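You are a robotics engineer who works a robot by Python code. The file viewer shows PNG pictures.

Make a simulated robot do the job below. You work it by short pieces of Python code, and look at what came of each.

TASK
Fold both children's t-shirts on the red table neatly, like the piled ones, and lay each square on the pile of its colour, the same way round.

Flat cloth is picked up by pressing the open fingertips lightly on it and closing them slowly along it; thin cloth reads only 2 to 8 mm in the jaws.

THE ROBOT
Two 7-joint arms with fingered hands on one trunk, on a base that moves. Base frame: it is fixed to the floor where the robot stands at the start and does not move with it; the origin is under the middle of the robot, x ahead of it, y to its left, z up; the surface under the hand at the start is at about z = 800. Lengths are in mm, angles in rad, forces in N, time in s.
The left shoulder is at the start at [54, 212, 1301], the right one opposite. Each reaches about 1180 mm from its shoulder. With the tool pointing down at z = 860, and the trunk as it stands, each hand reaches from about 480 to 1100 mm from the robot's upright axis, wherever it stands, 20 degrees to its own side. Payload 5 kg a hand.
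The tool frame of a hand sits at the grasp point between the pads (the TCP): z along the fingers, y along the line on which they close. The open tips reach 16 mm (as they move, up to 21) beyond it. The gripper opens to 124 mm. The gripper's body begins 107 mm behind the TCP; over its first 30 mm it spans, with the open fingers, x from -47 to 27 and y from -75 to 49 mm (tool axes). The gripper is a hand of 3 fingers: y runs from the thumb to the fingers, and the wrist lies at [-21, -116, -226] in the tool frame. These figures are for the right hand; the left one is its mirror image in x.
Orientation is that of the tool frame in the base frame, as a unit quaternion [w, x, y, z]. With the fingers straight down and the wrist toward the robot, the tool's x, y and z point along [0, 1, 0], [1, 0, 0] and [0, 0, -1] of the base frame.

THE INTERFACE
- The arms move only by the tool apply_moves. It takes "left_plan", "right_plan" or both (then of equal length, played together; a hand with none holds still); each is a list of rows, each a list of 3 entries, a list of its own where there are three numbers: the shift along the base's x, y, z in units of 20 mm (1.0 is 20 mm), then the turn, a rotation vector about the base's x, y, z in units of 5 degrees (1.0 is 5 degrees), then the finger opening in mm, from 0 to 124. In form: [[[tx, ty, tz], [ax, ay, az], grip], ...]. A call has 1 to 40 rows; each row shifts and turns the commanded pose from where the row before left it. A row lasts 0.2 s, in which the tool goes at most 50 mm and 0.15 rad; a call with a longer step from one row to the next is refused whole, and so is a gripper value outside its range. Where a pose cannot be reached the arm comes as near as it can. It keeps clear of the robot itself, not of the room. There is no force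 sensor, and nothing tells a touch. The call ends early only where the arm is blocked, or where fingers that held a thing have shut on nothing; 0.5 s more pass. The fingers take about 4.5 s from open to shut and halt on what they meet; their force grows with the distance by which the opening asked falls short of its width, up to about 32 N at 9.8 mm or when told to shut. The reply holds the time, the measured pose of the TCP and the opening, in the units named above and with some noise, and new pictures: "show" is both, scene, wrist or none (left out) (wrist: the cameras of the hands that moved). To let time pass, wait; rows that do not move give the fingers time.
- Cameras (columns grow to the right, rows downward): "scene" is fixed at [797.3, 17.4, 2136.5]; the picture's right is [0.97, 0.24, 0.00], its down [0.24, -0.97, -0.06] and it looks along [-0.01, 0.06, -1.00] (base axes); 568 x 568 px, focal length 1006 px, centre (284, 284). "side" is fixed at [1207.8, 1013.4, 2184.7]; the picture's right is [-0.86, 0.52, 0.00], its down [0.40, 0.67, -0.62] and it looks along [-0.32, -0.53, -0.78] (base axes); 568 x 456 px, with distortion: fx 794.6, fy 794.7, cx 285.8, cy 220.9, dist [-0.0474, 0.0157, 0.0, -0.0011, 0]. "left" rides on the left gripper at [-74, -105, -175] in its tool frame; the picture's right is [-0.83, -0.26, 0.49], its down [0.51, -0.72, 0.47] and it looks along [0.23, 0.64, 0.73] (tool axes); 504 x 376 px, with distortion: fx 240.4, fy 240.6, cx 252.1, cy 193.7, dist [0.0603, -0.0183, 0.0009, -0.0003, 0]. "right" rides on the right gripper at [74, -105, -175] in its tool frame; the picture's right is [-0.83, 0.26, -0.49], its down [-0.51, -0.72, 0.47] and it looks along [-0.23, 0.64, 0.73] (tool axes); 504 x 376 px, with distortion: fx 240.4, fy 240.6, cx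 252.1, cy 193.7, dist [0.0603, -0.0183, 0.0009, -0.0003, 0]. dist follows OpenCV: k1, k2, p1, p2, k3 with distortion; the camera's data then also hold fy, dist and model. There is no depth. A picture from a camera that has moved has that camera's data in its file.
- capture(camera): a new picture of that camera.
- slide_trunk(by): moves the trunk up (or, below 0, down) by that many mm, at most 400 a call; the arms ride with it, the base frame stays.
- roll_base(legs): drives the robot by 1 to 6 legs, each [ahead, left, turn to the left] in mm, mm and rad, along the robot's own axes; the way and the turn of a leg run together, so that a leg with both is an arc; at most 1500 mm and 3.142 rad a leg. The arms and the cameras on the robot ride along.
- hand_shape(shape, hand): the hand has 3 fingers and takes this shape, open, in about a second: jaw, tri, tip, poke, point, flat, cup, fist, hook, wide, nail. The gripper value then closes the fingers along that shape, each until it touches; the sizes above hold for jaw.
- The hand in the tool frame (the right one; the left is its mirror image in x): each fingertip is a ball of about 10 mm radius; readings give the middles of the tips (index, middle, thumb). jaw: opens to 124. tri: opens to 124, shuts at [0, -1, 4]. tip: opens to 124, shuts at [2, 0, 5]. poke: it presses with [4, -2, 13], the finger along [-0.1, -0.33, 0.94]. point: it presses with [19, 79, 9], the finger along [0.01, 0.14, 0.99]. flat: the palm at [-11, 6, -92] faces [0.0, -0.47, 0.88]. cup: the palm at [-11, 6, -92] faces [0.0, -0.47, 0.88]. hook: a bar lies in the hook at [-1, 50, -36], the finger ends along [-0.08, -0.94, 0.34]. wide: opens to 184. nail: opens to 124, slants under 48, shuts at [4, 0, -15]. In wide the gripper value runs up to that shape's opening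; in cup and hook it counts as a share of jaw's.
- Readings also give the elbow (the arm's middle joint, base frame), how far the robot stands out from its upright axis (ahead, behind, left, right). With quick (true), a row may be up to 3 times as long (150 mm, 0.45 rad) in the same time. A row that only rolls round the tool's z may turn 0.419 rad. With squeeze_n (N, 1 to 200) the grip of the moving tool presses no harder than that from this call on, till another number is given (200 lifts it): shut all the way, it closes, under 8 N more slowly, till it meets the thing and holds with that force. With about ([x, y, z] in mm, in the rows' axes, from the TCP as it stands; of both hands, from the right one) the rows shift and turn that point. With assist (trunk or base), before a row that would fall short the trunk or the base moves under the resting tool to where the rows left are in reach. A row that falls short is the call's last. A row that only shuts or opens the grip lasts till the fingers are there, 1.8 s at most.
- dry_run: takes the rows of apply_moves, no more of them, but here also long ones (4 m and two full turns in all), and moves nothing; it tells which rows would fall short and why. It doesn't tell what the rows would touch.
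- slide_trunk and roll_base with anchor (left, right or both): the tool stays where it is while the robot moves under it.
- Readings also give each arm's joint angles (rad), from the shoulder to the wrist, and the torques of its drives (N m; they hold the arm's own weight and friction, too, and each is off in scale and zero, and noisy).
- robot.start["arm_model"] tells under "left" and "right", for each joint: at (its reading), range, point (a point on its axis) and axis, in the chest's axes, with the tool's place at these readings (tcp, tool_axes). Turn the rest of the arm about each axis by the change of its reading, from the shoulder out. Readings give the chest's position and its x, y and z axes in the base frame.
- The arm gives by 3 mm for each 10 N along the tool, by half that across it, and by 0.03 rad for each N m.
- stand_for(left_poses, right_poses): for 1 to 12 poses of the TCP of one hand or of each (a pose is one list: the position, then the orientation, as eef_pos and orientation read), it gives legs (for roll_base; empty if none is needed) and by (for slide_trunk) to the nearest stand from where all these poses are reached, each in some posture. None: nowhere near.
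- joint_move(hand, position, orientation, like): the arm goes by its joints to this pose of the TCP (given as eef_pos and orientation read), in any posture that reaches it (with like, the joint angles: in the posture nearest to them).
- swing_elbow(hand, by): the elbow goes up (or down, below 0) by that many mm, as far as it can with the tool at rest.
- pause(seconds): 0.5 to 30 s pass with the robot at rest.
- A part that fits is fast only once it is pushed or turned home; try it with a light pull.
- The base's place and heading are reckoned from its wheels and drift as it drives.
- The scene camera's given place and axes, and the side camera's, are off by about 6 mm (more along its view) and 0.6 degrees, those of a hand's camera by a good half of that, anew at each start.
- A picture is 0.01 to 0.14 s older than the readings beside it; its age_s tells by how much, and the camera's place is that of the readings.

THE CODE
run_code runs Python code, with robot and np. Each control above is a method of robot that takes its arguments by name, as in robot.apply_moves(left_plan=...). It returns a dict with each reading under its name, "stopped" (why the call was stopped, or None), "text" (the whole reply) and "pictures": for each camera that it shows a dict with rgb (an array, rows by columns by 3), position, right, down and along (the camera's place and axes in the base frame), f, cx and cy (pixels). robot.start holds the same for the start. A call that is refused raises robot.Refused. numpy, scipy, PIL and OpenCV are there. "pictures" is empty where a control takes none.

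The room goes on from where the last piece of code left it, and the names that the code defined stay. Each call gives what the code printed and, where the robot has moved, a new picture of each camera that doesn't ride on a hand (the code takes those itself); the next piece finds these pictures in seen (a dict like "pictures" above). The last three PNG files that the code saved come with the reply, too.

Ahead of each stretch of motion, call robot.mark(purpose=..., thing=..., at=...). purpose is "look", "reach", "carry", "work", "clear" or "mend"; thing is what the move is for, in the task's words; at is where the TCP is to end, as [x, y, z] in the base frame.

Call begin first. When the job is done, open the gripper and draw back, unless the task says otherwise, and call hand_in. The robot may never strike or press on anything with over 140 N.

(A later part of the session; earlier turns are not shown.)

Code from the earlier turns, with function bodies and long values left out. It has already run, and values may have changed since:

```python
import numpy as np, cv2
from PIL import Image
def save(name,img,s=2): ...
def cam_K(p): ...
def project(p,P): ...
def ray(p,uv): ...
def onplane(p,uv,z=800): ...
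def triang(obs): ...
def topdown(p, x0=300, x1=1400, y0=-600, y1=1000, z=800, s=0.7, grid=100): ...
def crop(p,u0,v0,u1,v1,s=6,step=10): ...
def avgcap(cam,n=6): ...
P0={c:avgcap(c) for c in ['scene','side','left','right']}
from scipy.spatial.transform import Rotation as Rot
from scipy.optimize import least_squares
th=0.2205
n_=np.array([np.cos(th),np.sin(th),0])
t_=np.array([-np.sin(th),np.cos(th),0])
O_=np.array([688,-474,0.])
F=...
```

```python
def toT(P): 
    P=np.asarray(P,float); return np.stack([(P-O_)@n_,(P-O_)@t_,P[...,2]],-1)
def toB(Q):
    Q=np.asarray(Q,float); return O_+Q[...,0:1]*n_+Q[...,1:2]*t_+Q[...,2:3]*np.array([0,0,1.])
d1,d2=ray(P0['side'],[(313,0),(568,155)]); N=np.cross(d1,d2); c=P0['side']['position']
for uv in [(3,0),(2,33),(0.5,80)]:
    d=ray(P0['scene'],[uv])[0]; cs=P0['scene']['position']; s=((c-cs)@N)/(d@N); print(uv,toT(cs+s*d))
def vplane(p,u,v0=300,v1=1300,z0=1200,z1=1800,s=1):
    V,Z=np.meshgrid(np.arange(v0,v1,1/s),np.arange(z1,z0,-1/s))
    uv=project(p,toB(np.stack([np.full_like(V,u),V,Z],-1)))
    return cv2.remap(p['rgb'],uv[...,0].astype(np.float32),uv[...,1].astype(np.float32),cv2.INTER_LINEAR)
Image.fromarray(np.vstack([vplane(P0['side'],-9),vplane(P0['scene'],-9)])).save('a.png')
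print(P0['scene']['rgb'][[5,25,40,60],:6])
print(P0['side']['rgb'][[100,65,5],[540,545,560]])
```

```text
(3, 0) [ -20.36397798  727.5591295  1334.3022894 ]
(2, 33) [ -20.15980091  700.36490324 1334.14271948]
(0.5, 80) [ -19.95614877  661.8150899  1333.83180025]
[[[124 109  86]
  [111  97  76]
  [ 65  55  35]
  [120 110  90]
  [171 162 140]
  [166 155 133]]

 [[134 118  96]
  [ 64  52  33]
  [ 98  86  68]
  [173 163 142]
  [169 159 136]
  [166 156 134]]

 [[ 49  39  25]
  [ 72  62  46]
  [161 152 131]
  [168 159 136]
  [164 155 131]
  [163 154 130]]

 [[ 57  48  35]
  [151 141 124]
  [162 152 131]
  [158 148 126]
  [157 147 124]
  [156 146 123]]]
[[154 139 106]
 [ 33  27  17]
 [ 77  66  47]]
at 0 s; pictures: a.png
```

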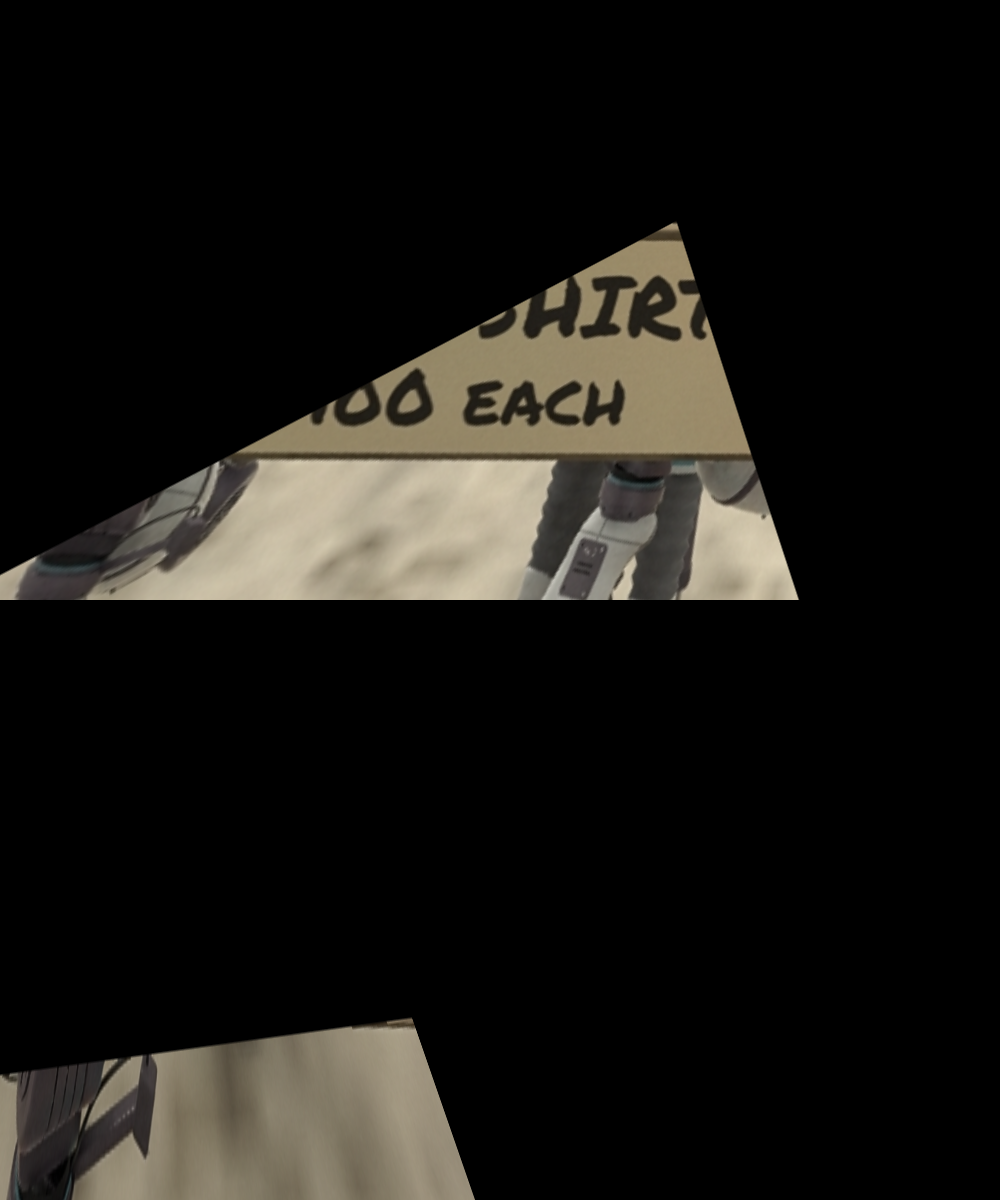

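```python
def adj(p,d):
    # d: 3 shift (cam axes), 3 rotvec (cam axes)
    R=np.stack([p['right'],p['down'],p['along']],1)
    U,_,Vt=np.linalg.svd(R);R=U@Vt
    R2=R@Rot.from_rotvec(d[3:6]).as_matrix()
    q=dict(p);q['position']=p['position']+R@d[:3];q['right'],q['down'],q['along']=R2.T;return q
obs={
 'ns_top':{'scene':(238,221),'side':(290.5,256),'left':(368.5,149.5)},
 'ns_low':{'scene':(288,148),'side':(301.5,302),'left':(308,166.5)},
 'npit':{'scene':(313.5,160),'side':(285,308)},
 'nc':{'scene':(405,318.5),'side':(173.5,282),'left':(339.5,76.5),'right':(146,124.5)},
 'fc':{'scene':(492.5,320.5),'side':(127,316),'left':(311.5,65.5),'right':(161.5,92.5)},
 'eye':{'scene':(474.7,210),'side':(181.5,352.2),'left':(277,102.5),'right':(85,60.5)},
 't1':{'scene':(412.7,222),'side':(209,322.5),'left':(297.5,109),'right':(75.5,88.5)},
 't2':{'scene':(413,187),'side':(222.7,336.5),'left':(285,121),'right':(45.5,74.5)},
 'fs_top':{'side':(69,427),'left':(246,74.5),'right':(138,17)},
 'fs_low':{'side':(129.5,442),'left':(232,100.5),'right':(83.5,1.5)},
 'fpit':{'side':(140,426),'right':(83,12.5)},
}
tobs={'corner':{'side':(162,87),'right':(347,357)}}
def tipsB(r,h):
    q=r[h+'_orientation'];R=Rot.from_quat([q[1],q[2],q[3],q[0]]).as_matrix()
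    return np.array(r[h+'_eef_pos'])+np.array(r[h+'_fingertips'])@R.T
for c in P0:
    for h in ('left','right'): print(c,h,np.round(project(P0[c],tipsB(robot.start,h)),1).tolist())
Image.fromarray(np.hstack([crop(P0['side'],175,60,275,130,6),crop(P0['side'],390,170,480,240,6)])).save('a.png')
Image.fromarray(np.hstack([crop(P0['scene'],160,420,240,500,6),crop(P0['scene'],110,0,190,80,6)])).save('b.png')
```

```text
scene left [[146.2, 0.3], [152.1, -20.4], [23.0, -37.8]]
scene right [[205.3, 446.2], [200.5, 468.5], [76.5, 422.3]]
side left [[400.3, 220.5], [408.2, 230.4], [464.0, 193.1]]
side right [[198.1, 114.1], [192.4, 107.4], [255.5, 87.2]]
left left [[239.9, 184.2], [222.5, 196.6], [275.4, 334.9]]
left right [[-10000.0, -10000.0], [-10000.0, -10000.0], [-10000.0, -10000.0]]
right left [[-10000.0, -10000.0], [-10000.0, -10000.0], [-10000.0, -10000.0]]
right right [[262.8, 183.7], [281.2, 194.9], [226.2, 333.3]]
at 0 s; pictures: a.png, b.png
```

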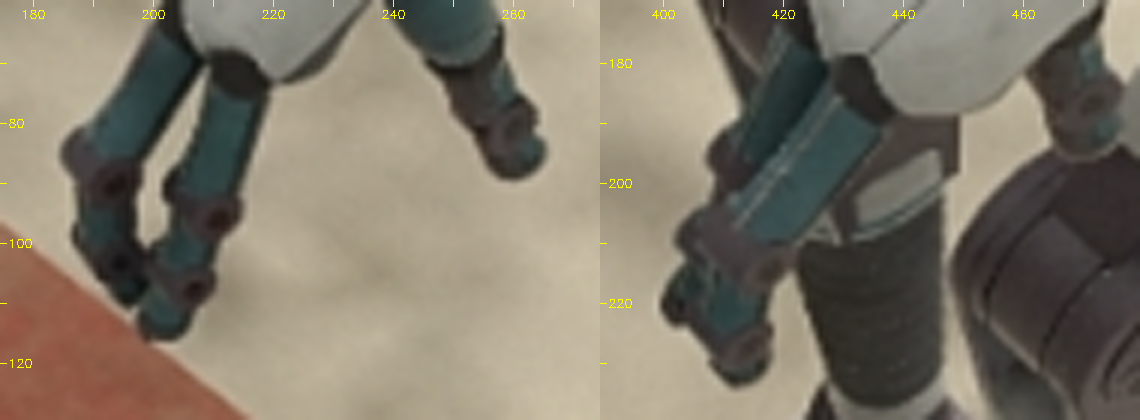

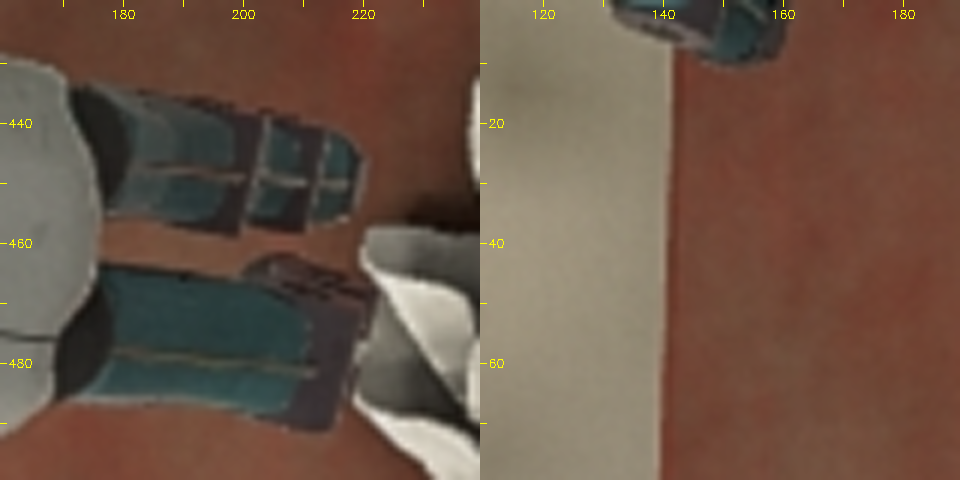

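```python
cams=['scene','side','left','right']
keys=list(obs)
tl,tr=tipsB(robot.start,'left'),tipsB(robot.start,'right')
tipobs=[('side',tr[0],(201.7,112)),('side',tr[1],(196,105.5)),('side',tr[2],(260,84.5)),('side',tl[1],(412.5,228.5)),('side',tl[0],(404.5,218.5)),('scene',tr[0],(209.5,448.5))]
x0=np.concatenate([np.zeros(24),[805],np.concatenate([onplane(P0[list(obs[k])[0]],[list(obs[k].values())[0]])[0,:2] for k in keys]),[688,-474]])
def res(x):
    C={c:adj(P0[c],x[6*i:6*i+6]) for i,c in enumerate(cams)}
    r=[]
    for i,c in enumerate(cams):
        k=1 if i<2 else 0.6
        r+=list(x[6*i:6*i+3]/(np.array([4,4,7])*k+(0 if i<2 else 1)))+list(x[6*i+3:6*i+6]/(0.007*k))
    for j,k in enumerate(keys):
        P=np.array([*x[25+2*j:27+2*j],x[24]])
        for c,uv in obs[k].items(): r+=list((project(C[c],P)-uv)/(1.2 if 'top' in k else 0.6))
    for c,uv in tobs['corner'].items(): r+=list((project(C[c],np.array([*x[-2:],x[24]-5]))-uv)/1.0)
    for c,P,uv in tipobs: r+=list((project(C[c],P)-uv)/(2 if c=='side' else 3.5))
    return np.array(r)
s=least_squares(res,x0);x=s.x
cov=np.linalg.inv(s.jac.T@s.jac)
print('z shirt top',x[24],np.sqrt(cov[24,24]),'cost',s.cost)
DC={c:x[6*i:6*i+6].copy() for i,c in enumerate(cams)}
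for c in cams: print(c,np.round(DC[c][:3],1),np.round(np.degrees(DC[c][3:]),2))
for j,k in enumerate(keys): print(k,np.round(x[25+2*j:27+2*j],1),np.round(toT([*x[25+2*j:27+2*j],0]),1))
print(x[-2:])
C0={c:adj(P0[c],DC[c]) for c in cams}
zt=x[24]-5
print('edge',onplane(C0['scene'],[(141.3,10),(139.5,75),(124.5,560)],zt),onplane(C0['side'],[(162,87),(568,407)],zt))
```

```text
z shirt top 807.5317548355629 3.0330496093111194 cost 27.69721240126863
scene [-1.1 -0.5  1.2] [ 0.11 -0.23 -0.04]
side [0.8 1.2 1.8] [-0.1  -0.35  0.05]
left [ 0.1  2.6 -0.1] [-0.02  0.24  0.08]
right [ 1.4 -1.8 -1.1] [ 0.15  0.25 -0.1 ]
ns_top [691.8 158.5] [142.  616.3   0. ]
ns_low [732.9 270.2] [206.6 716.4   0. ]
npit [769.6 263.5] [240.9 701.8   0. ]
nc [936.6  87.9] [365.5 493.9   0. ]
fc [1050.6  113.5] [482.3 494.    0. ]
eye [994.4 249.4] [457.2 638.8   0. ]
t1 [917.9 214.5] [374.9 621.6   0. ]
t2 [908.1 259.1] [375.1 667.2   0. ]
fs_top [1243.   282.8] [707.1 617.1   0. ]
fs_low [1158.6  365.9] [642.9 716.6   0. ]
fpit [1128.4  345.5] [609.  703.3   0. ]
[ 696.02495884 -474.96570873]
edge [[ 495.13407483  406.41393011  802.53175484]
 [ 515.05436202  319.62248376  802.53175484]
 [ 656.94420594 -307.75655548  802.53175484]] [[ 695.15022148 -475.00557096  802.53175484]
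 [ 424.1506091   726.27705458  802.53175484]]
at 0 s; pictures: none, as the robot has not moved
```

```python
th=0.222
n_=np.array([np.cos(th),np.sin(th),0]);t_=np.array([-np.sin(th),np.cos(th),0]);O_=np.array([695.5,-475,0.])
ZT=802.
for j,k in enumerate(keys): print(k,np.round(toT([*x[25+2*j:27+2*j],0]),1))
print('hem near',toT(onplane(C0['side'],[(390.5,405),(336,455)],807)))
print('shoulder',toT(onplane(C0['scene'],[(331,282),(397,309),(503,312),(563,289),(449,306.5),(449,268.5)],807)))
# pile
pf={'ctipL':{'scene':(509,444),'side':(70.5,258.5),'right':(232,105)},'ctipR':{'scene':(509,528),'side':(45,230),'right':(268,123)},
    'cbot':{'scene':(567.5,488),'side':(28,262),'right':(250,94.5)}}
for k,o in pf.items():
    X,r=triang([(C0[c],uv) for c,uv in o.items()]);print(k,np.round(toT(X),1),np.round(r,1))
def ortho(p,u0=-100,u1=800,v0=-50,v1=1550,z=None,s=0.7,grid=100,T=None):
    z=ZT if z is None else z
    H=int((u1-u0)*s);W=int((v1-v0)*s)
    us=u1-(np.arange(H)+.5)/s; vs=v1-(np.arange(W)+.5)/s
    U,V=np.meshgrid(us,vs,indexing='ij')
    uv=project(p,toB(np.stack([U,V,np.full_like(U,z)],-1)))
    im=np.ascontiguousarray(cv2.remap(p['rgb'],uv[...,0].astype(np.float32),uv[...,1].astype(np.float32),cv2.INTER_CUBIC))
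    if grid:
        ov=im.copy()
        ur=range(int(np.ceil(u0/grid))*grid,int(u1)+1,grid);vr=range(int(np.ceil(v0/grid))*grid,int(v1)+1,grid)
        for a in ur: r=int((u1-a)*s); cv2.line(ov,(0,r),(W,r),(255,255,0),1)
        for a in vr: c=int((v1-a)*s); cv2.line(ov,(c,0),(c,H),(255,255,0),1)
        im=cv2.addWeighted(im,0.78,ov,0.22,0)
        for a in ur: cv2.putText(im,str(a),(2,int((u1-a)*s)-2),0,0.4,(255,255,0),1)
        for a in vr: cv2.putText(im,str(a),(int((v1-a)*s)+2,12),0,0.4,(255,255,0),1)
    return im
def show(name,*ims,v=False):
    if v:
        W=max(i.shape[1] for i in ims); im=np.vstack([np.pad(i,((0,4),(0,W-i.shape[1]),(0,0))) for i in ims])
    else:
        H=max(i.shape[0] for i in ims); im=np.hstack([np.pad(i,((0,H-i.shape[0]),(0,4),(0,0))) for i in ims])
    Image.fromarray(im).save(name)
show('a.png',*[ortho(C0[c],420,800,120,440,z=862,s=1.3,grid=50) for c in ('scene','side','right')])
show('b.png',*[ortho(C0[c],-200,800,-50,1250,s=0.45) for c in ('scene','side')])
```

```text
ns_top [135.8 618.8   0. ]
ns_low [200.5 718.7   0. ]
npit [234.9 704.1   0. ]
nc [359.2 496.    0. ]
fc [475.9 495.9   0. ]
eye [451.  640.8   0. ]
t1 [368.7 623.6   0. ]
t2 [369.  669.3   0. ]
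fs_top [701.  618.6   0. ]
fs_low [636.9 718.3   0. ]
fpit [603. 705.   0.]
hem near [[239.01381687 996.83196557 807.        ]
 [382.45931341 994.0196657  807.        ]]
shoulder [[261.71944354 541.35284234 807.        ]
 [349.55496429 507.56091001 807.        ]
 [489.44247111 506.71163883 807.        ]
 [568.35771738 538.87384104 807.        ]
 [418.13332175 512.39051011 807.        ]
 [417.49711563 562.71071015 807.        ]]
ctipL [490.2 337.6 855.7] [2.2 3.7 2. ]
ctipR [489.3 234.8 857.9] [0.9 0.4 0.6]
cbot [561.7 290.5 863. ] [4.5 3.6 7.4]
at 0 s; pictures: a.png, b.png
```

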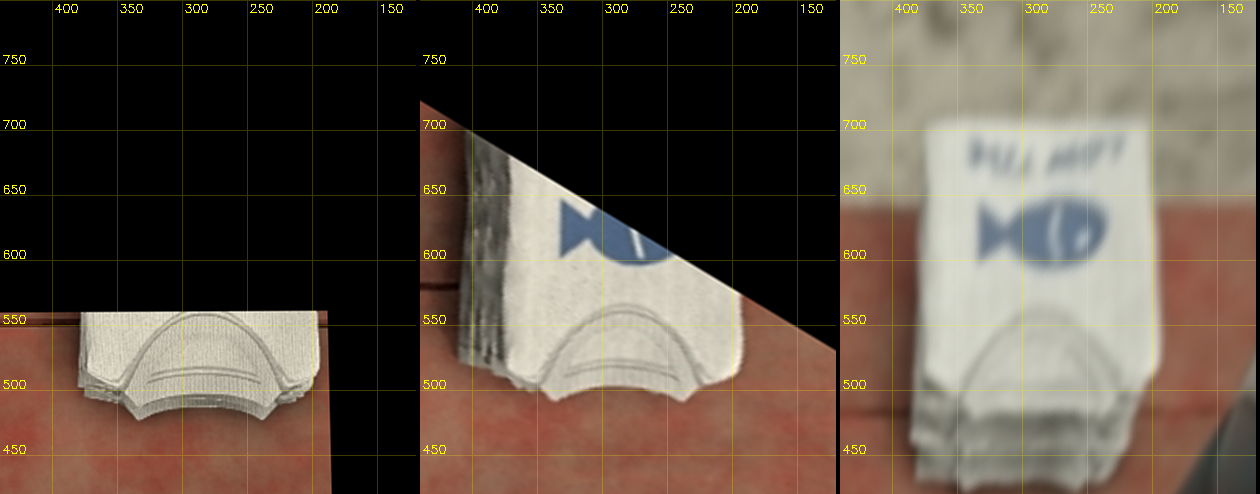

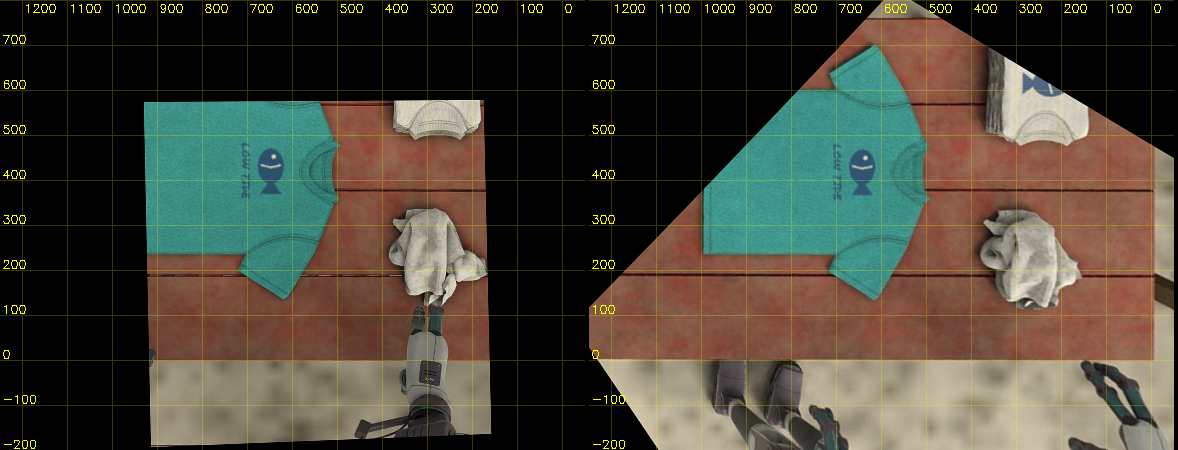

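```python
R0=np.array([[0,1,0],[1,0,0],[0,0,-1.]])  # columns: tool x,y,z (fingers down, wrist toward robot)
def Rz(a): return Rot.from_euler('z',a,degrees=True).as_matrix()
def Ry(a): return Rot.from_euler('y',a,degrees=True).as_matrix()
def Rx(a): return Rot.from_euler('x',a,degrees=True).as_matrix()
def RT(yaw=0,pitch=0,roll=0):
    "table-frame orientation: yaw left about z, pitch = fingers forward, roll about closing axis (+: fingers point left)"
    return Rz(yaw)@Ry(-pitch)@Rx(roll)@R0
# table -> told frame
TF={'O':O_.copy(),'th':th}
def T2B(p,R=None):
    M=Rz(np.degrees(TF['th'])); pb=TF['O']+np.asarray(p,float)@M.T
    return pb if R is None else (pb,M@R)
def B2T(p,R=None):
    M=Rz(np.degrees(TF['th'])); pt=(np.asarray(p,float)-TF['O'])@M
    return pt if R is None else (pt,M.T@R)
def quat(R): q=Rot.from_matrix(R).as_quat(); return [float(q[3]),float(q[0]),float(q[1]),float(q[2])]
def q2R(q): return Rot.from_quat([q[1],q[2],q[3],q[0]]).as_matrix()
def pose7(p,R): pb,Rb=T2B(p,R); return [float(a) for a in pb]+quat(Rb)
print('robot in table frame',B2T([0,-1.7,0]))
for name,L,Rr in [('yaw90',pose7([255,985,815],RT(90)),pose7([580,985,815],RT(90))),
                  ('60/45',pose7([255,985,815],RT(60)),pose7([580,985,815],RT(45))),
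                  ('0/0',pose7([255,985,815],RT(0)),pose7([580,985,815],RT(0))),
                  ('sh',pose7([275,550,815],RT(65)),pose7([560,550,815],RT(80)))]:
    r=robot.stand_for(left_poses=[L],right_poses=[Rr]); print(name,r.get('text') if isinstance(r,dict) else r)
print(r)
```

```text
robot in table frame [-574.2201034  614.8206347    0.       ]
yaw90 legs: [[300.0, 300.0, 0.0], [0.0, 0.0, 0.262]]
by: -300.0
60/45 legs: [[225.0, 375.0, 0.0]]
by: -300.0
0/0 legs: [[150.0, 375.0, 0.0], [0.0, 0.0, 0.262]]
by: -200.0
sh legs: [[300.0, 150.0, 0.0]]
by: -300.0
{'stopped': None, 'text': 'legs: [[300.0, 150.0, 0.0]]\nby: -300.0', 'legs': [[300.0, 150.0, 0.0]], 'by': -300.0, 'pictures': {}}
at 0 s; pictures: scene, side
```

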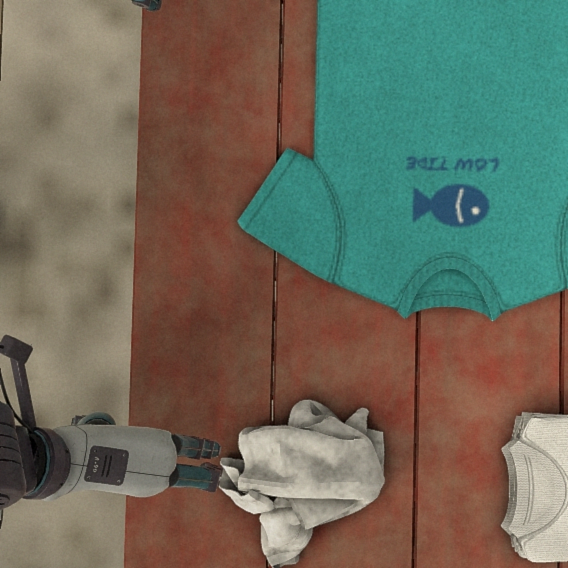

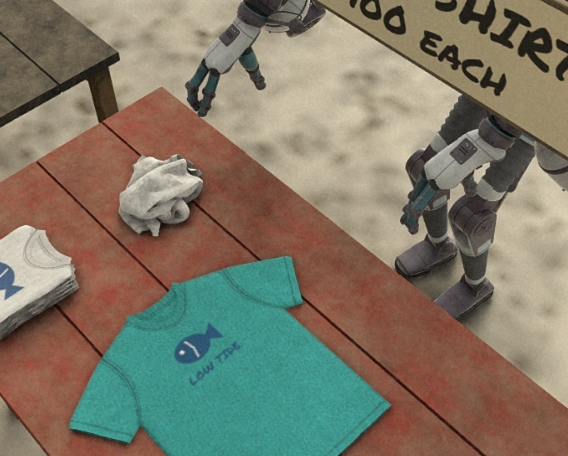

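```python
show('a.png',ortho(C0['side'],-1800,600,-1500,1500,z=0,s=0.35,grid=200))
AM=robot.start['arm_model']
def fk(h,q,full=False):
    m=AM[h];R=np.eye(3);t=np.zeros(3);pts=[];axs=[]
    for i in range(7):
        a=np.array(m['axis'][i]);a=a/np.linalg.norm(a);p=np.array(m['point'][i])
        pts.append(R@p+t);axs.append(R@a)
        Ri=Rot.from_rotvec(a*(q[i]-m['at'][i])).as_matrix()
        t=R@(p-Ri@p)+t;R=R@Ri
    Rt=np.array(m['tool_axes']).T;U,_,Vt=np.linalg.svd(Rt);Rt=U@Vt
    if full: return R@np.array(m['tcp'])+t,R@Rt,np.array(pts),np.array(axs)
    return R@np.array(m['tcp'])+t,R@Rt
st=robot.start
Cp=np.array(st['chest position']);Ca=np.array(st['chest axes']).T
for h in ('left','right'):
    p,R,pts,_=fk(h,st[h+'_joint angles'],True);print(h,Cp+Ca@p,np.round(Ca@R,2).tolist(),np.round(Cp+pts@Ca.T).tolist())
r=robot.dry_run(right_plan=[[[0,0,-2],[0,0,0],124]])
print(r)
```

```text
left [ 489.06591994  354.06098551 1052.62830843] [[-0.0, 1.0, 0.01], [1.0, 0.0, -0.0], [-0.0, 0.01, -1.0]] [[54.0, 128.0, 1301.0], [54.0, 212.0, 1301.0], [54.0, 327.0, 1215.0], [88.0, 600.0, 1022.0], [198.0, 543.0, 1098.0], [371.0, 375.0, 1277.0], [405.0, 375.0, 1234.0]]
right [ 670.20327918 -122.86939725 1035.28924583] [[0.0, 1.0, 0.0], [1.0, -0.0, 0.0], [0.0, 0.0, -1.0]] [[54.0, -128.0, 1301.0], [54.0, -212.0, 1301.0], [131.0, -271.0, 1195.0], [341.0, -394.0, 962.0], [431.0, -318.0, 1047.0], [553.0, -145.0, 1260.0], [587.0, -145.0, 1216.0]]
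{'stopped': None, 'text': 'every row is in reach\nright fingertips at the last pose, as now bent (base frame): [[741.0, -114.0, 992.0], [742.0, -139.0, 991.0], [598.0, -123.0, 993.0]]', 'every row is in reach': '', 'right fingertips at the last pose, as now bent (base frame)': [[741.0, -114.0, 992.0], [742.0, -139.0, 991.0], [598.0, -123.0, 993.0]], 'pictures': {}}
at 0 s; pictures: scene, side, a.png
```

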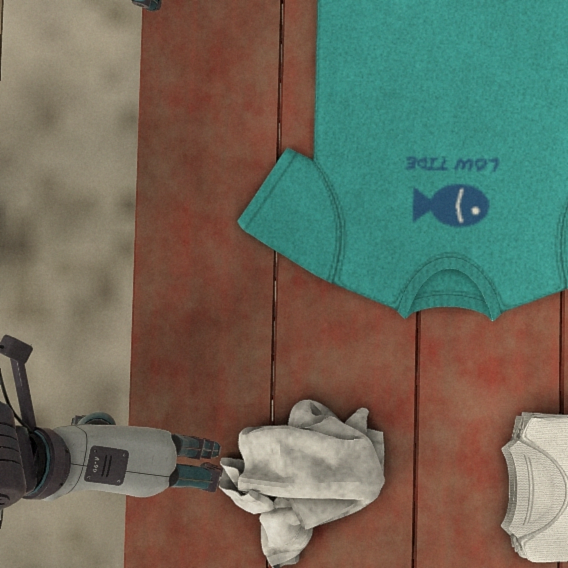

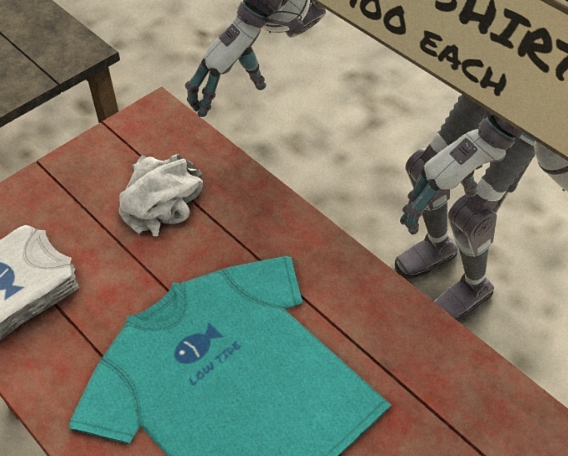

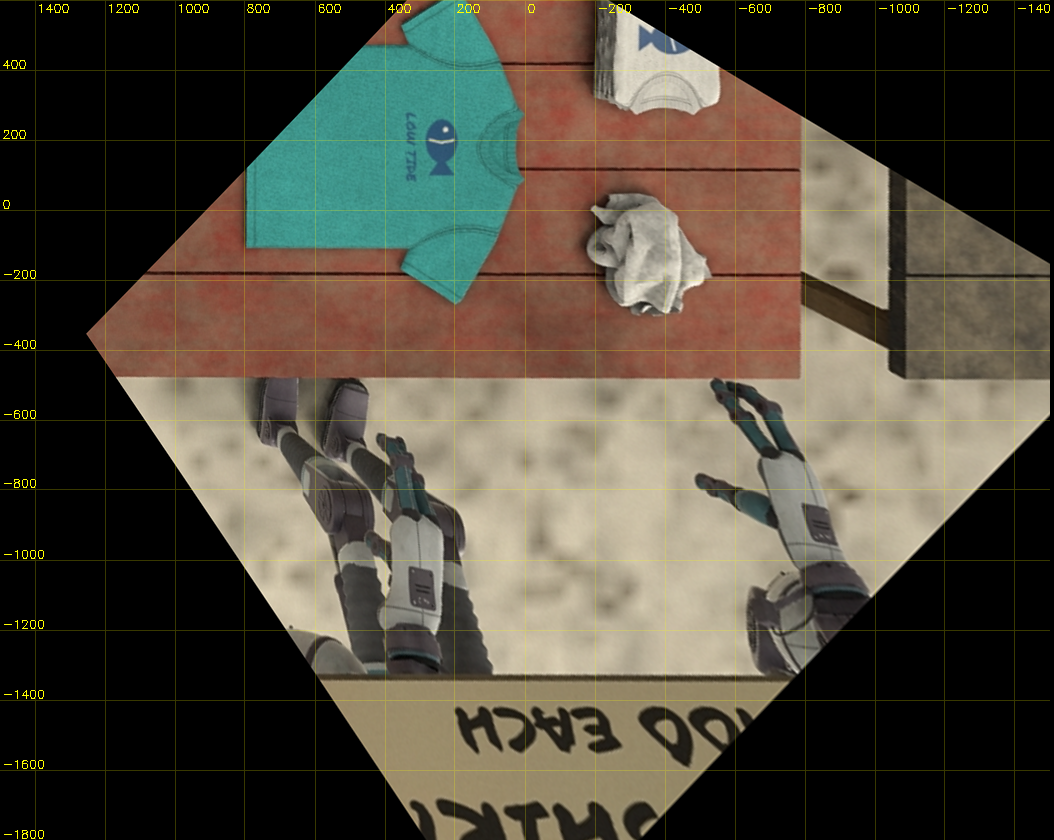

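```python
from scipy.interpolate import CubicSpline, PchipInterpolator
from scipy.spatial.transform import Slerp, RotationSpline
ST=dict(robot.start); CMD={}; GR={'left':124,'right':124}
LOG=[]
def upd(r):
    for k,v in r.items():
        if k not in ('pictures','text'): ST[k]=v
    LOG.append({k:v for k,v in r.items() if k not in ('pictures','text')})
def sync(hs=('left','right')):
    for h in hs: CMD[h]=(np.array(ST[h+'_eef_pos'],float),q2R(ST[h+'_orientation']))
sync()
def ypr(Rt):
    e=Rot.from_matrix(Rt@R0.T).as_euler('ZYX',degrees=True); return np.array([e[0],-e[1],e[2]])
def rep(r=None,short=False):
    if r is not None and r.get('stopped'): print('STOPPED:',r['stopped'])
    for h in ('left','right'):
        p,R=B2T(ST[h+'_eef_pos'],q2R(ST[h+'_orientation'])); pc=B2T(CMD[h][0])
        print(h,np.round(p,1),'ypr',np.round(ypr(R),1),'err',np.round(p-pc,1),'open',ST[h+'_opening'],'' if short else ('elbow '+str(np.round(B2T(ST[h+'_elbow'])))+' q '+str(np.round(ST[h+'_joint angles'],2))))
    if not short:
        b=ST['robot x, y, heading']; print('base',np.round(B2T([b[0],b[1],0])[:2],1),round(np.degrees(b[2]-TF['th']),1),'chest',np.round(B2T(ST['chest position'])),'t',ST['clock'])
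def leg_to(u,v,hd=0,frm=None):
    b=ST['robot x, y, heading'] if frm is None else frm
    tgt=T2B([u,v,0])[:2]; a=TF['th']+np.radians(hd)-b[2]
    d=(tgt-np.array(b[:2]))@Rz(np.degrees(b[2]))[:2,:2]
    if abs(a)>1e-4:
        V=np.array([[np.sin(a),-(1-np.cos(a))],[1-np.cos(a),np.sin(a)]])/a; d=np.linalg.solve(V,d)
    return [float(d[0]),float(d[1]),float(a)]
def base_to(u,v,hd=0,**k):
    r=robot.roll_base(legs=[leg_to(u,v,hd)],**k); upd(r); sync(); rep(r); return r
def mark(purpose,thing,at): robot.mark(purpose=purpose,thing=thing,at=[float(round(a)) for a in T2B(at)])
def curT(h):
    p,R=B2T(*CMD[h]); return np.concatenate([p,ypr(R),[GR[h]]])
def path(wps,n,ease=True):
    "wps: dict hand -> list of [u,v,z,yaw,pitch,roll,grip]; same count per hand; returns dict of n rows"
    W={h:np.vstack([curT(h)]+[np.array(w,float) for w in ws]) for h,ws in wps.items()}
    seg=np.max([np.maximum(np.linalg.norm(np.diff(w[:,:3],axis=0),axis=1),np.linalg.norm(np.diff(w[:,3:6],axis=0),axis=1)*5.5) for w in W.values()],0)+1e-3
    s=np.concatenate([[0],np.cumsum(seg)]);s/=s[-1]
    t=np.arange(1,n+1)/n
    if ease:
        a=min(0.25,2.5/n); vmax=1/(1-a)
        t=np.where(t<a,vmax*t*t/(2*a),np.where(t>1-a,1-vmax*(1-t)**2/(2*a),vmax*(t-a/2)))
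    return {h:PchipInterpolator(s,w)(t) for h,w in W.items()}
def torows(P):
    plans={};ends={}
    for h,A in P.items():
        p,R=CMD[h];rows=[]
        for w in A:
            pb,Rb=T2B(w[:3],RT(*w[3:6]))
            rows.append([((pb-p)/20).tolist(),(np.degrees(Rot.from_matrix(Rb@R.T).as_rotvec())/5).tolist(),float(np.clip(w[6],0,124))]);p,R=pb,Rb
        plans[h+'_plan']=rows;ends[h]=(p,R)
    return plans,ends
def stepmax(P):
    pl,_=torows(P); return max(np.linalg.norm(r[0])*20 for v in pl.values() for r in v),max(np.radians(np.linalg.norm(r[1])*5) for v in pl.values() for r in v)
def dry(P):
    pl,_=torows(P); print('step',np.round(stepmax(P),3)); t=robot.dry_run(**pl)['text']; print('\n'.join(l for l in t.split('\n') if 'fingertips' not in l)); return 'every row is in reach' in t
def run(P,quiet=False,**k):
    pl,ends=torows(P); r=robot.apply_moves(**pl,**k); upd(r)
    for h in ends: CMD[h]=ends[h];GR[h]=float(P[h][-1][6])
    if r['stopped']: print('STOPPED',r['stopped']); sync(list(ends))
    if not quiet: rep()
    return r
mark('reach','teal t-shirt',[150,615,950])
r=base_to(-740,760,0)
print(r['text'])
def cap(c,n=3): return adj(avgcap(c,n),DC[c])
L=cap('left');Rr=cap('right')
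show('a.png',cv2.resize(L['rgb'],None,fx=1.5,fy=1.5),cv2.resize(Rr['rgb'],None,fx=1.5,fy=1.5))
show('b.png',ortho(L,s=0.55),ortho(Rr,s=0.55),v=True)
```

```text
left [-247.1 1112.9 1053. ] ypr [ 0.   0.6 -0.1] err [0. 0. 0.] open 123.7 elbow [-646. 1360. 1022.] q [ 0.36  0.93  0.25  2.51  0.88 -1.69  0.6 ]
right [ -67.9  635.7 1036. ] ypr [-0.2  0.3  0.2] err [0. 0. 0.] open 123.7 elbow [-397.  364.  962.] q [ 1.    0.43 -0.48  2.14  0.39 -1.89  0.65]
base [-736.7  760.6] -0.3 chest [-702.  761. 1308.] t 2.2
clock: 2.2
left_eef_pos: [209.4, 556.2, 1053.0]
left_orientation: [0.004, 0.624, 0.781, 0.003]
left_opening: 123.7
left_shape: jaw
left_fingertips: [[-8.9, 70.7, 3.1], [15.9, 70.8, 5.1], [0.2, -71.7, 1.7]]
left_joint angles: [0.365, 0.93, 0.246, 2.506, 0.878, -1.693, 0.6]
left_joint torques: [11.08, 31.05, 13.44, 5.11, -0.76, 1.71, 0.03]
left_elbow: [-233.9, 709.9, 1022.0]
right_eef_pos: [489.3, 130.2, 1036.0]
right_orientation: [0.0, 0.626, 0.78, 0.003]
right_opening: 123.7
right_shape: jaw
right_fingertips: [[9.2, 71.2, 4.4], [-15.5, 72.0, 4.7], [0.7, -71.4, 2.0]]
right_joint angles: [0.998, 0.426, -0.476, 2.142, 0.389, -1.892, 0.654]
right_joint torques: [34.97, 8.48, 10.65, 12.46, -1.06, 0.83, 0.23]
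right_elbow: [228.0, -207.0, 961.9]
trunk travel left (down, up): [-489.0, 74.0]
robot x, y, heading: [-190.6, 104.7, 0.217]
stands out: [760.0, 260.0, 700.0, 480.0]
chest position: [-156.8, 112.8, 1308.1]
chest axes: [[0.9112, 0.202, -0.3591], [-0.2167, 0.9762, -0.0006], [0.3504, 0.0783, 0.9333]]
at 2 s; pictures: scene, side, a.png, b.png
```

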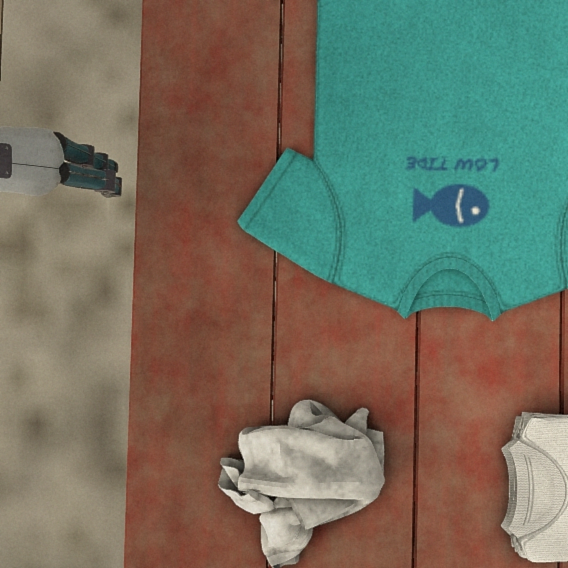

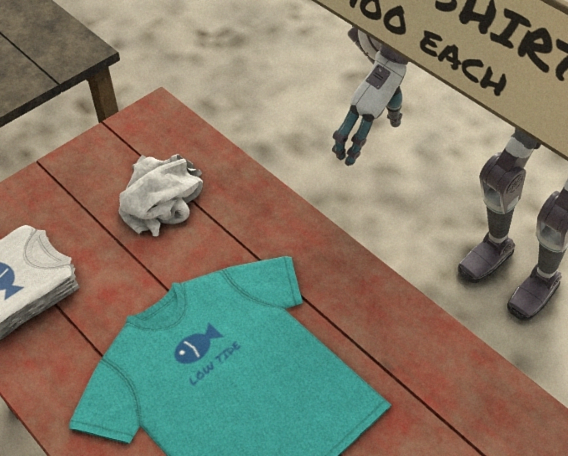

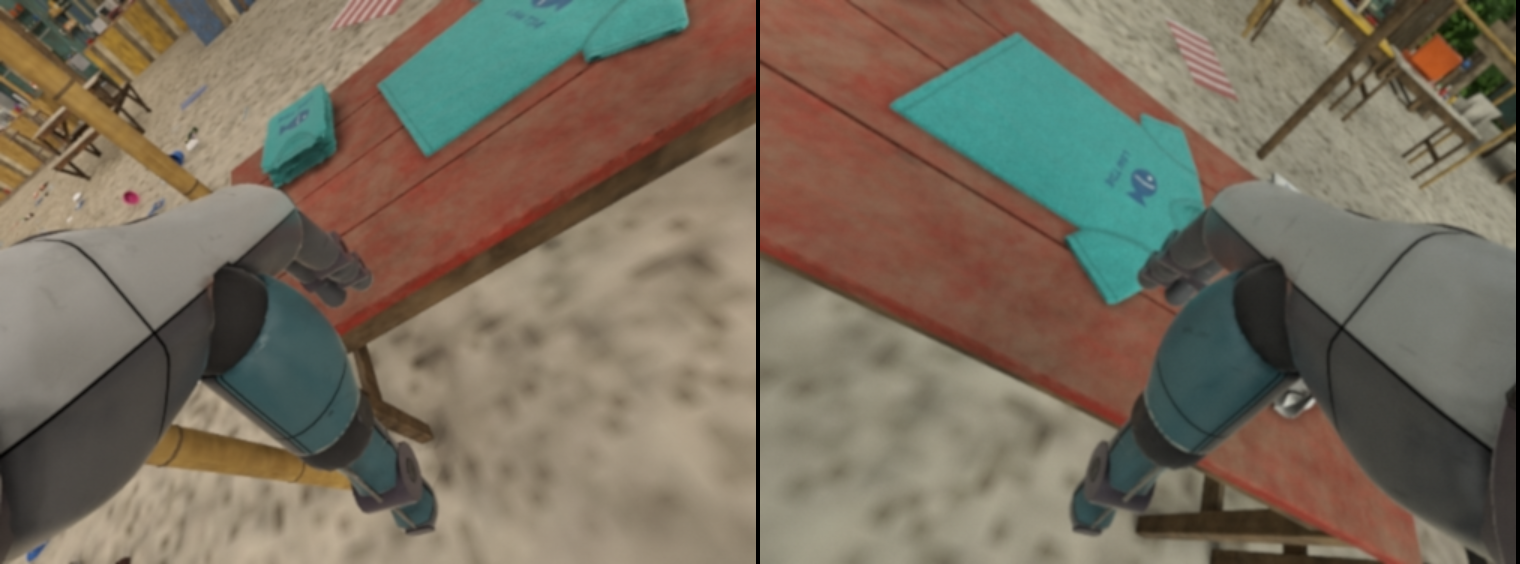

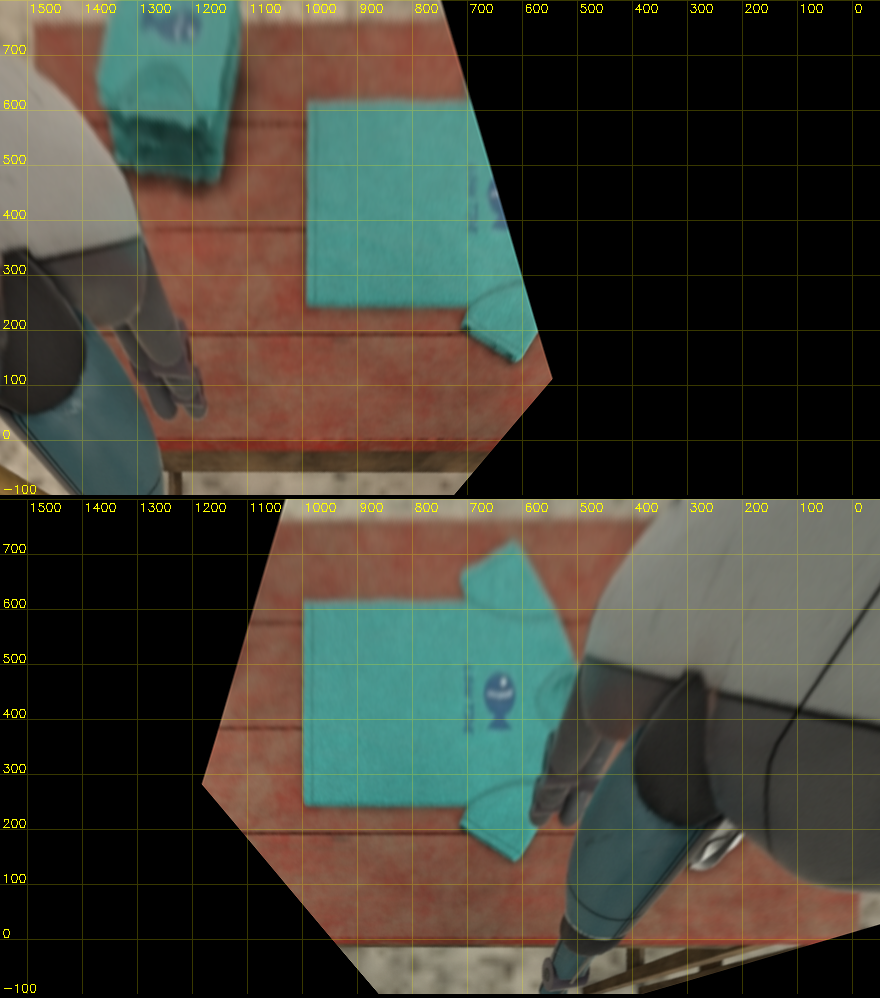

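```python
L1,R1=L,Rr
show('a.png',crop(L1,150,40,250,140,8))
print('post',toT(onplane(L1,[(232,322)],0)))
mark('reach','teal t-shirt',[152,615,840])
P=path({'left':[[-60,1060,960,0,0,0,90],[160,990,900,0,0,0,55],[250,972,845,0,0,0,44]],
        'right':[[0,630,965,0,0,0,90],[100,620,900,0,0,0,55],[152,615,845,0,0,0,44]]},17)
if dry(P):
    r=run(P)
    print(ST['left_fingertips'],ST['right_fingertips'],ST['left_joint torques'],ST['right_joint torques'])
    L=cap('left');Rr=cap('right')
    show('b.png',cv2.resize(L['rgb'],None,fx=1.5,fy=1.5),cv2.resize(Rr['rgb'],None,fx=1.5,fy=1.5))
    show('c.png',ortho(L,100,450,800,1150,z=806,s=1.6,grid=50),ortho(Rr,0,350,480,830,z=806,s=1.6,grid=50))
```

```text
post [[  23.31982443 1772.5617413     0.        ]]
step [3.9357e+01 2.0000e-03]
every row is in reach
left [250.7 971.3 845.2] ypr [-0.2 -0.  -0.2] err [ 0.7 -0.7  0.2] open 44.2 elbow [-297. 1083. 1035.] q [ 1.27  0.27 -0.52  0.96  0.41 -1.09  0.27]
right [153.1 614.8 844.1] ypr [-0.2  0.   0.2] err [ 1.1 -0.2 -0.9] open 42.7 elbow [-359.  420.  971.] q [ 1.08  0.31 -0.55  1.37  0.31 -1.28  0.46]
base [-736.9  760.7] -0.3 chest [-701.  760. 1308.] t 6.1
[[-8.3, 30.6, 4.7], [16.6, 30.5, 4.6], [-0.2, -32.5, 4.1]] [[8.3, 30.9, 4.7], [-14.6, 30.7, 5.4], [-0.5, -33.2, 4.1]] [37.58, 5.14, 10.65, 14.86, -0.18, 1.93, 0.22] [45.22, 7.28, 11.03, 20.7, -0.76, 0.94, 0.19]
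at 6 s; pictures: scene, side, a.png, b.png, c.png
```

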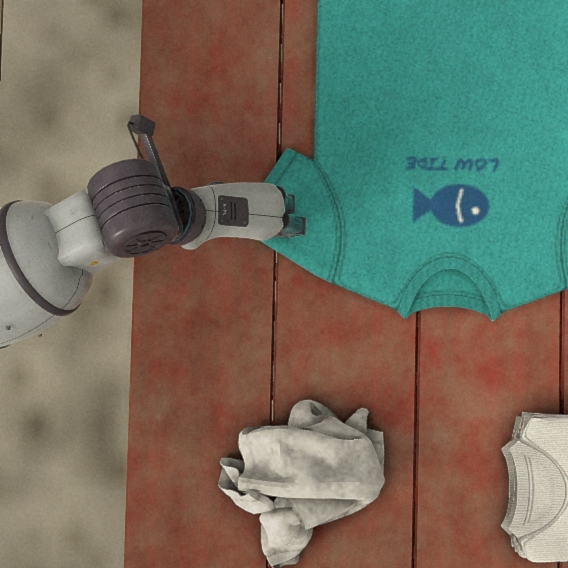

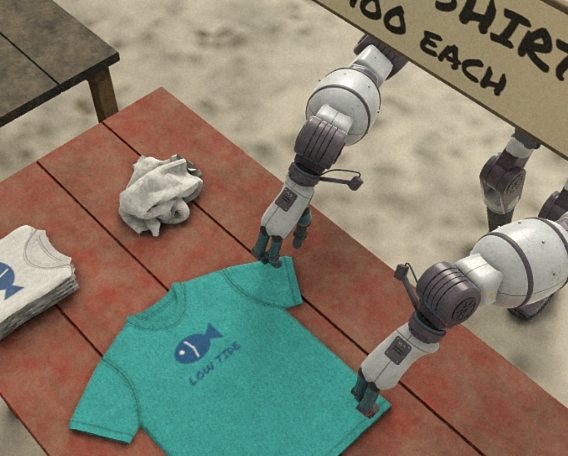

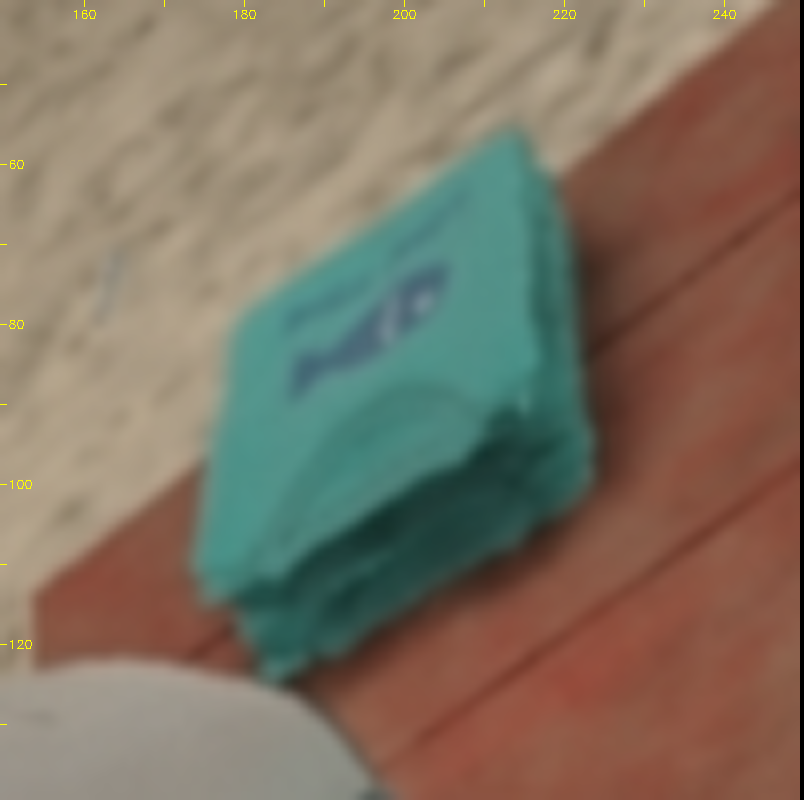

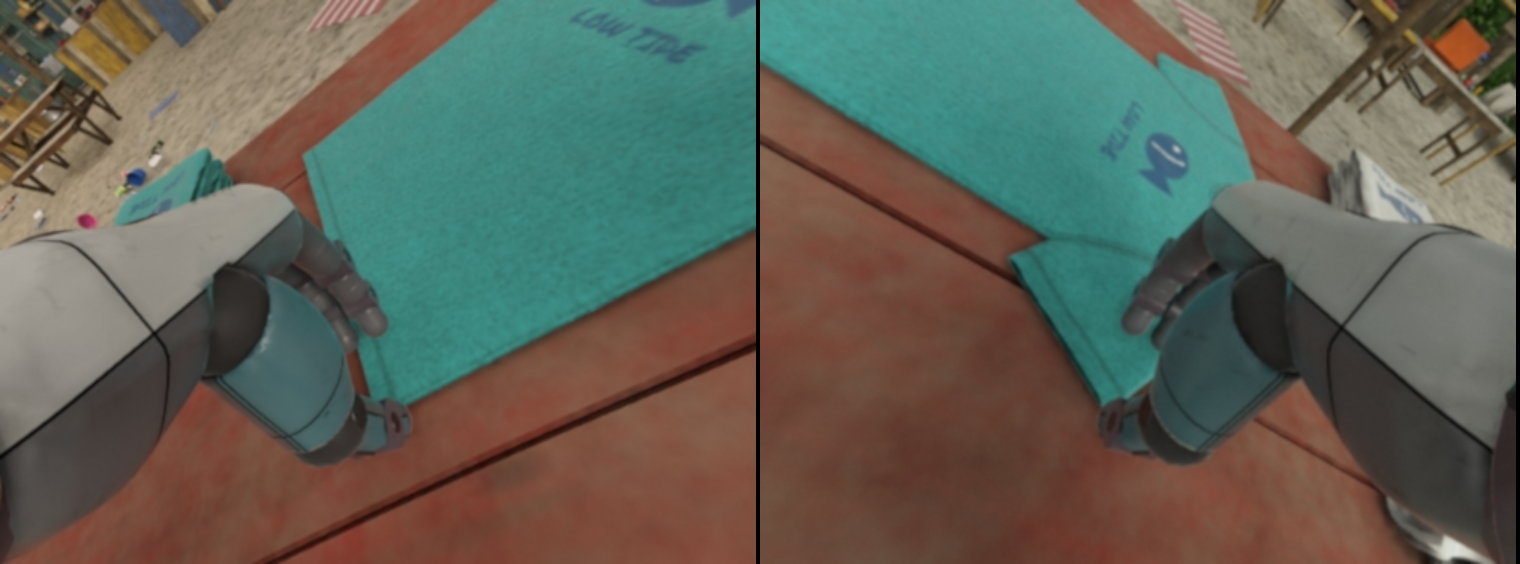

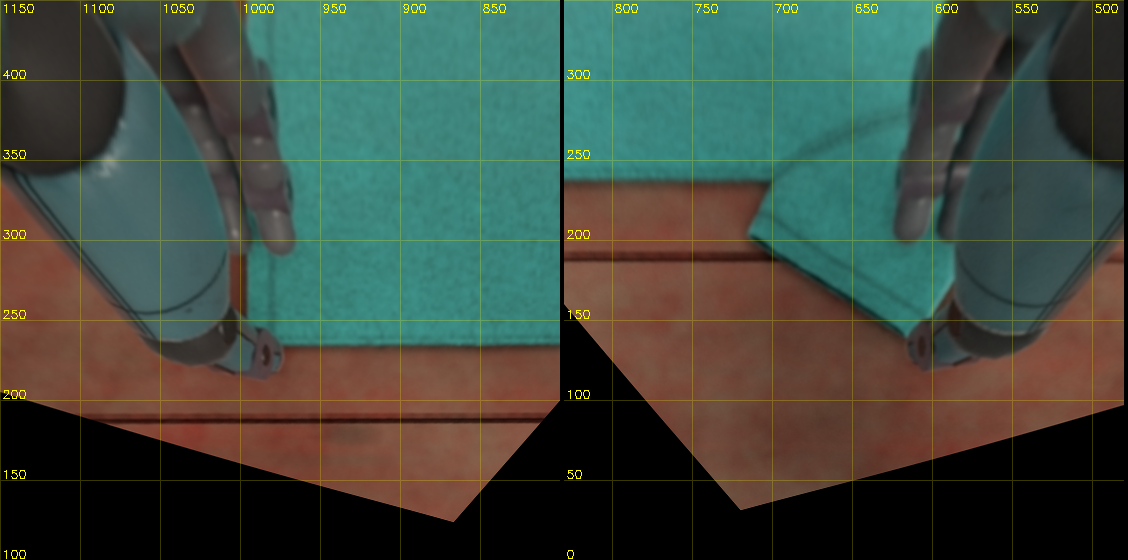

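```python
L2,R2=L,Rr
def step(d,n=1,grip=None,**k):
    "d: dict hand->(du,dv,dz)"
    P={}
    for h,x in d.items():
        c=curT(h);e=c.copy();e[:3]+=x
        if grip is not None: e[6]=grip[h] if isinstance(grip,dict) else grip
        P[h]=np.array([c+(e-c)*(i+1)/n for i in range(n)])
    return run(P,quiet=True,**k)
def touchrep():
    for h in ('left','right'):
        print(h[0],'cmd z %.1f'%CMD[h][0][2],'err',np.round(B2T(ST[h+'_eef_pos'])-B2T(CMD[h][0]),1),'op',ST[h+'_opening'],'tips',ST[h+'_fingertips'],'tq',np.round(ST[h+'_joint torques'],1))
step({'left':(0,0,-23),'right':(0,0,-23)},3);touchrep()
step({'left':(0,0,-3),'right':(0,0,-3)});touchrep()
step({'left':(0,0,-3),'right':(0,0,-3)});touchrep()
```

```text
l cmd z 822.0 err [ 1.2 -0.4  0. ] op 44.5 tips [[-8.3, 30.6, 4.7], [16.6, 30.5, 4.6], [-0.2, -32.5, 4.1]] tq [37.7  3.8  9.9 15.5 -0.1  1.7  0.1]
r cmd z 822.0 err [ 1.5 -0.4 -0.8] op 44.5 tips [[8.3, 30.9, 4.7], [-14.6, 30.7, 5.4], [-0.2, -32.3, 2.9]] tq [43.7  6.2 10.5 20.4 -0.6  0.9  0.2]
l cmd z 819.0 err [ 0.5 -0.8 -0.5] op 44.5 tips [[-8.3, 30.6, 4.7], [16.6, 30.5, 4.6], [-0.2, -32.5, 4.1]] tq [37.7  3.4  9.8 15.4 -0.2  1.8  0.2]
r cmd z 819.0 err [ 1.2 -0.2  0.8] op 44.6 tips [[8.3, 30.9, 4.7], [-14.6, 30.7, 5.4], [-0.2, -32.3, 2.9]] tq [41.5  6.5  9.4 18.6 -0.4  0.5  0.1]
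l cmd z 816.0 err [ 0.4 -0.9  0.2] op 44.6 tips [[-8.3, 30.6, 4.7], [15.5, 31.2, 3.9], [-0.2, -32.5, 4.1]] tq [36.7  4.5  9.3 14.3 -0.1  1.6  0.2]
r cmd z 816.0 err [ 1.5 -0.1  3.2] op 45.1 tips [[8.3, 30.9, 4.7], [-16.4, 31.1, 4.0], [-0.2, -32.3, 2.9]] tq [37.5  6.6  7.3 16.3 -0.2  0.1 -0. ]
at 9 s; pictures: scene, side
```

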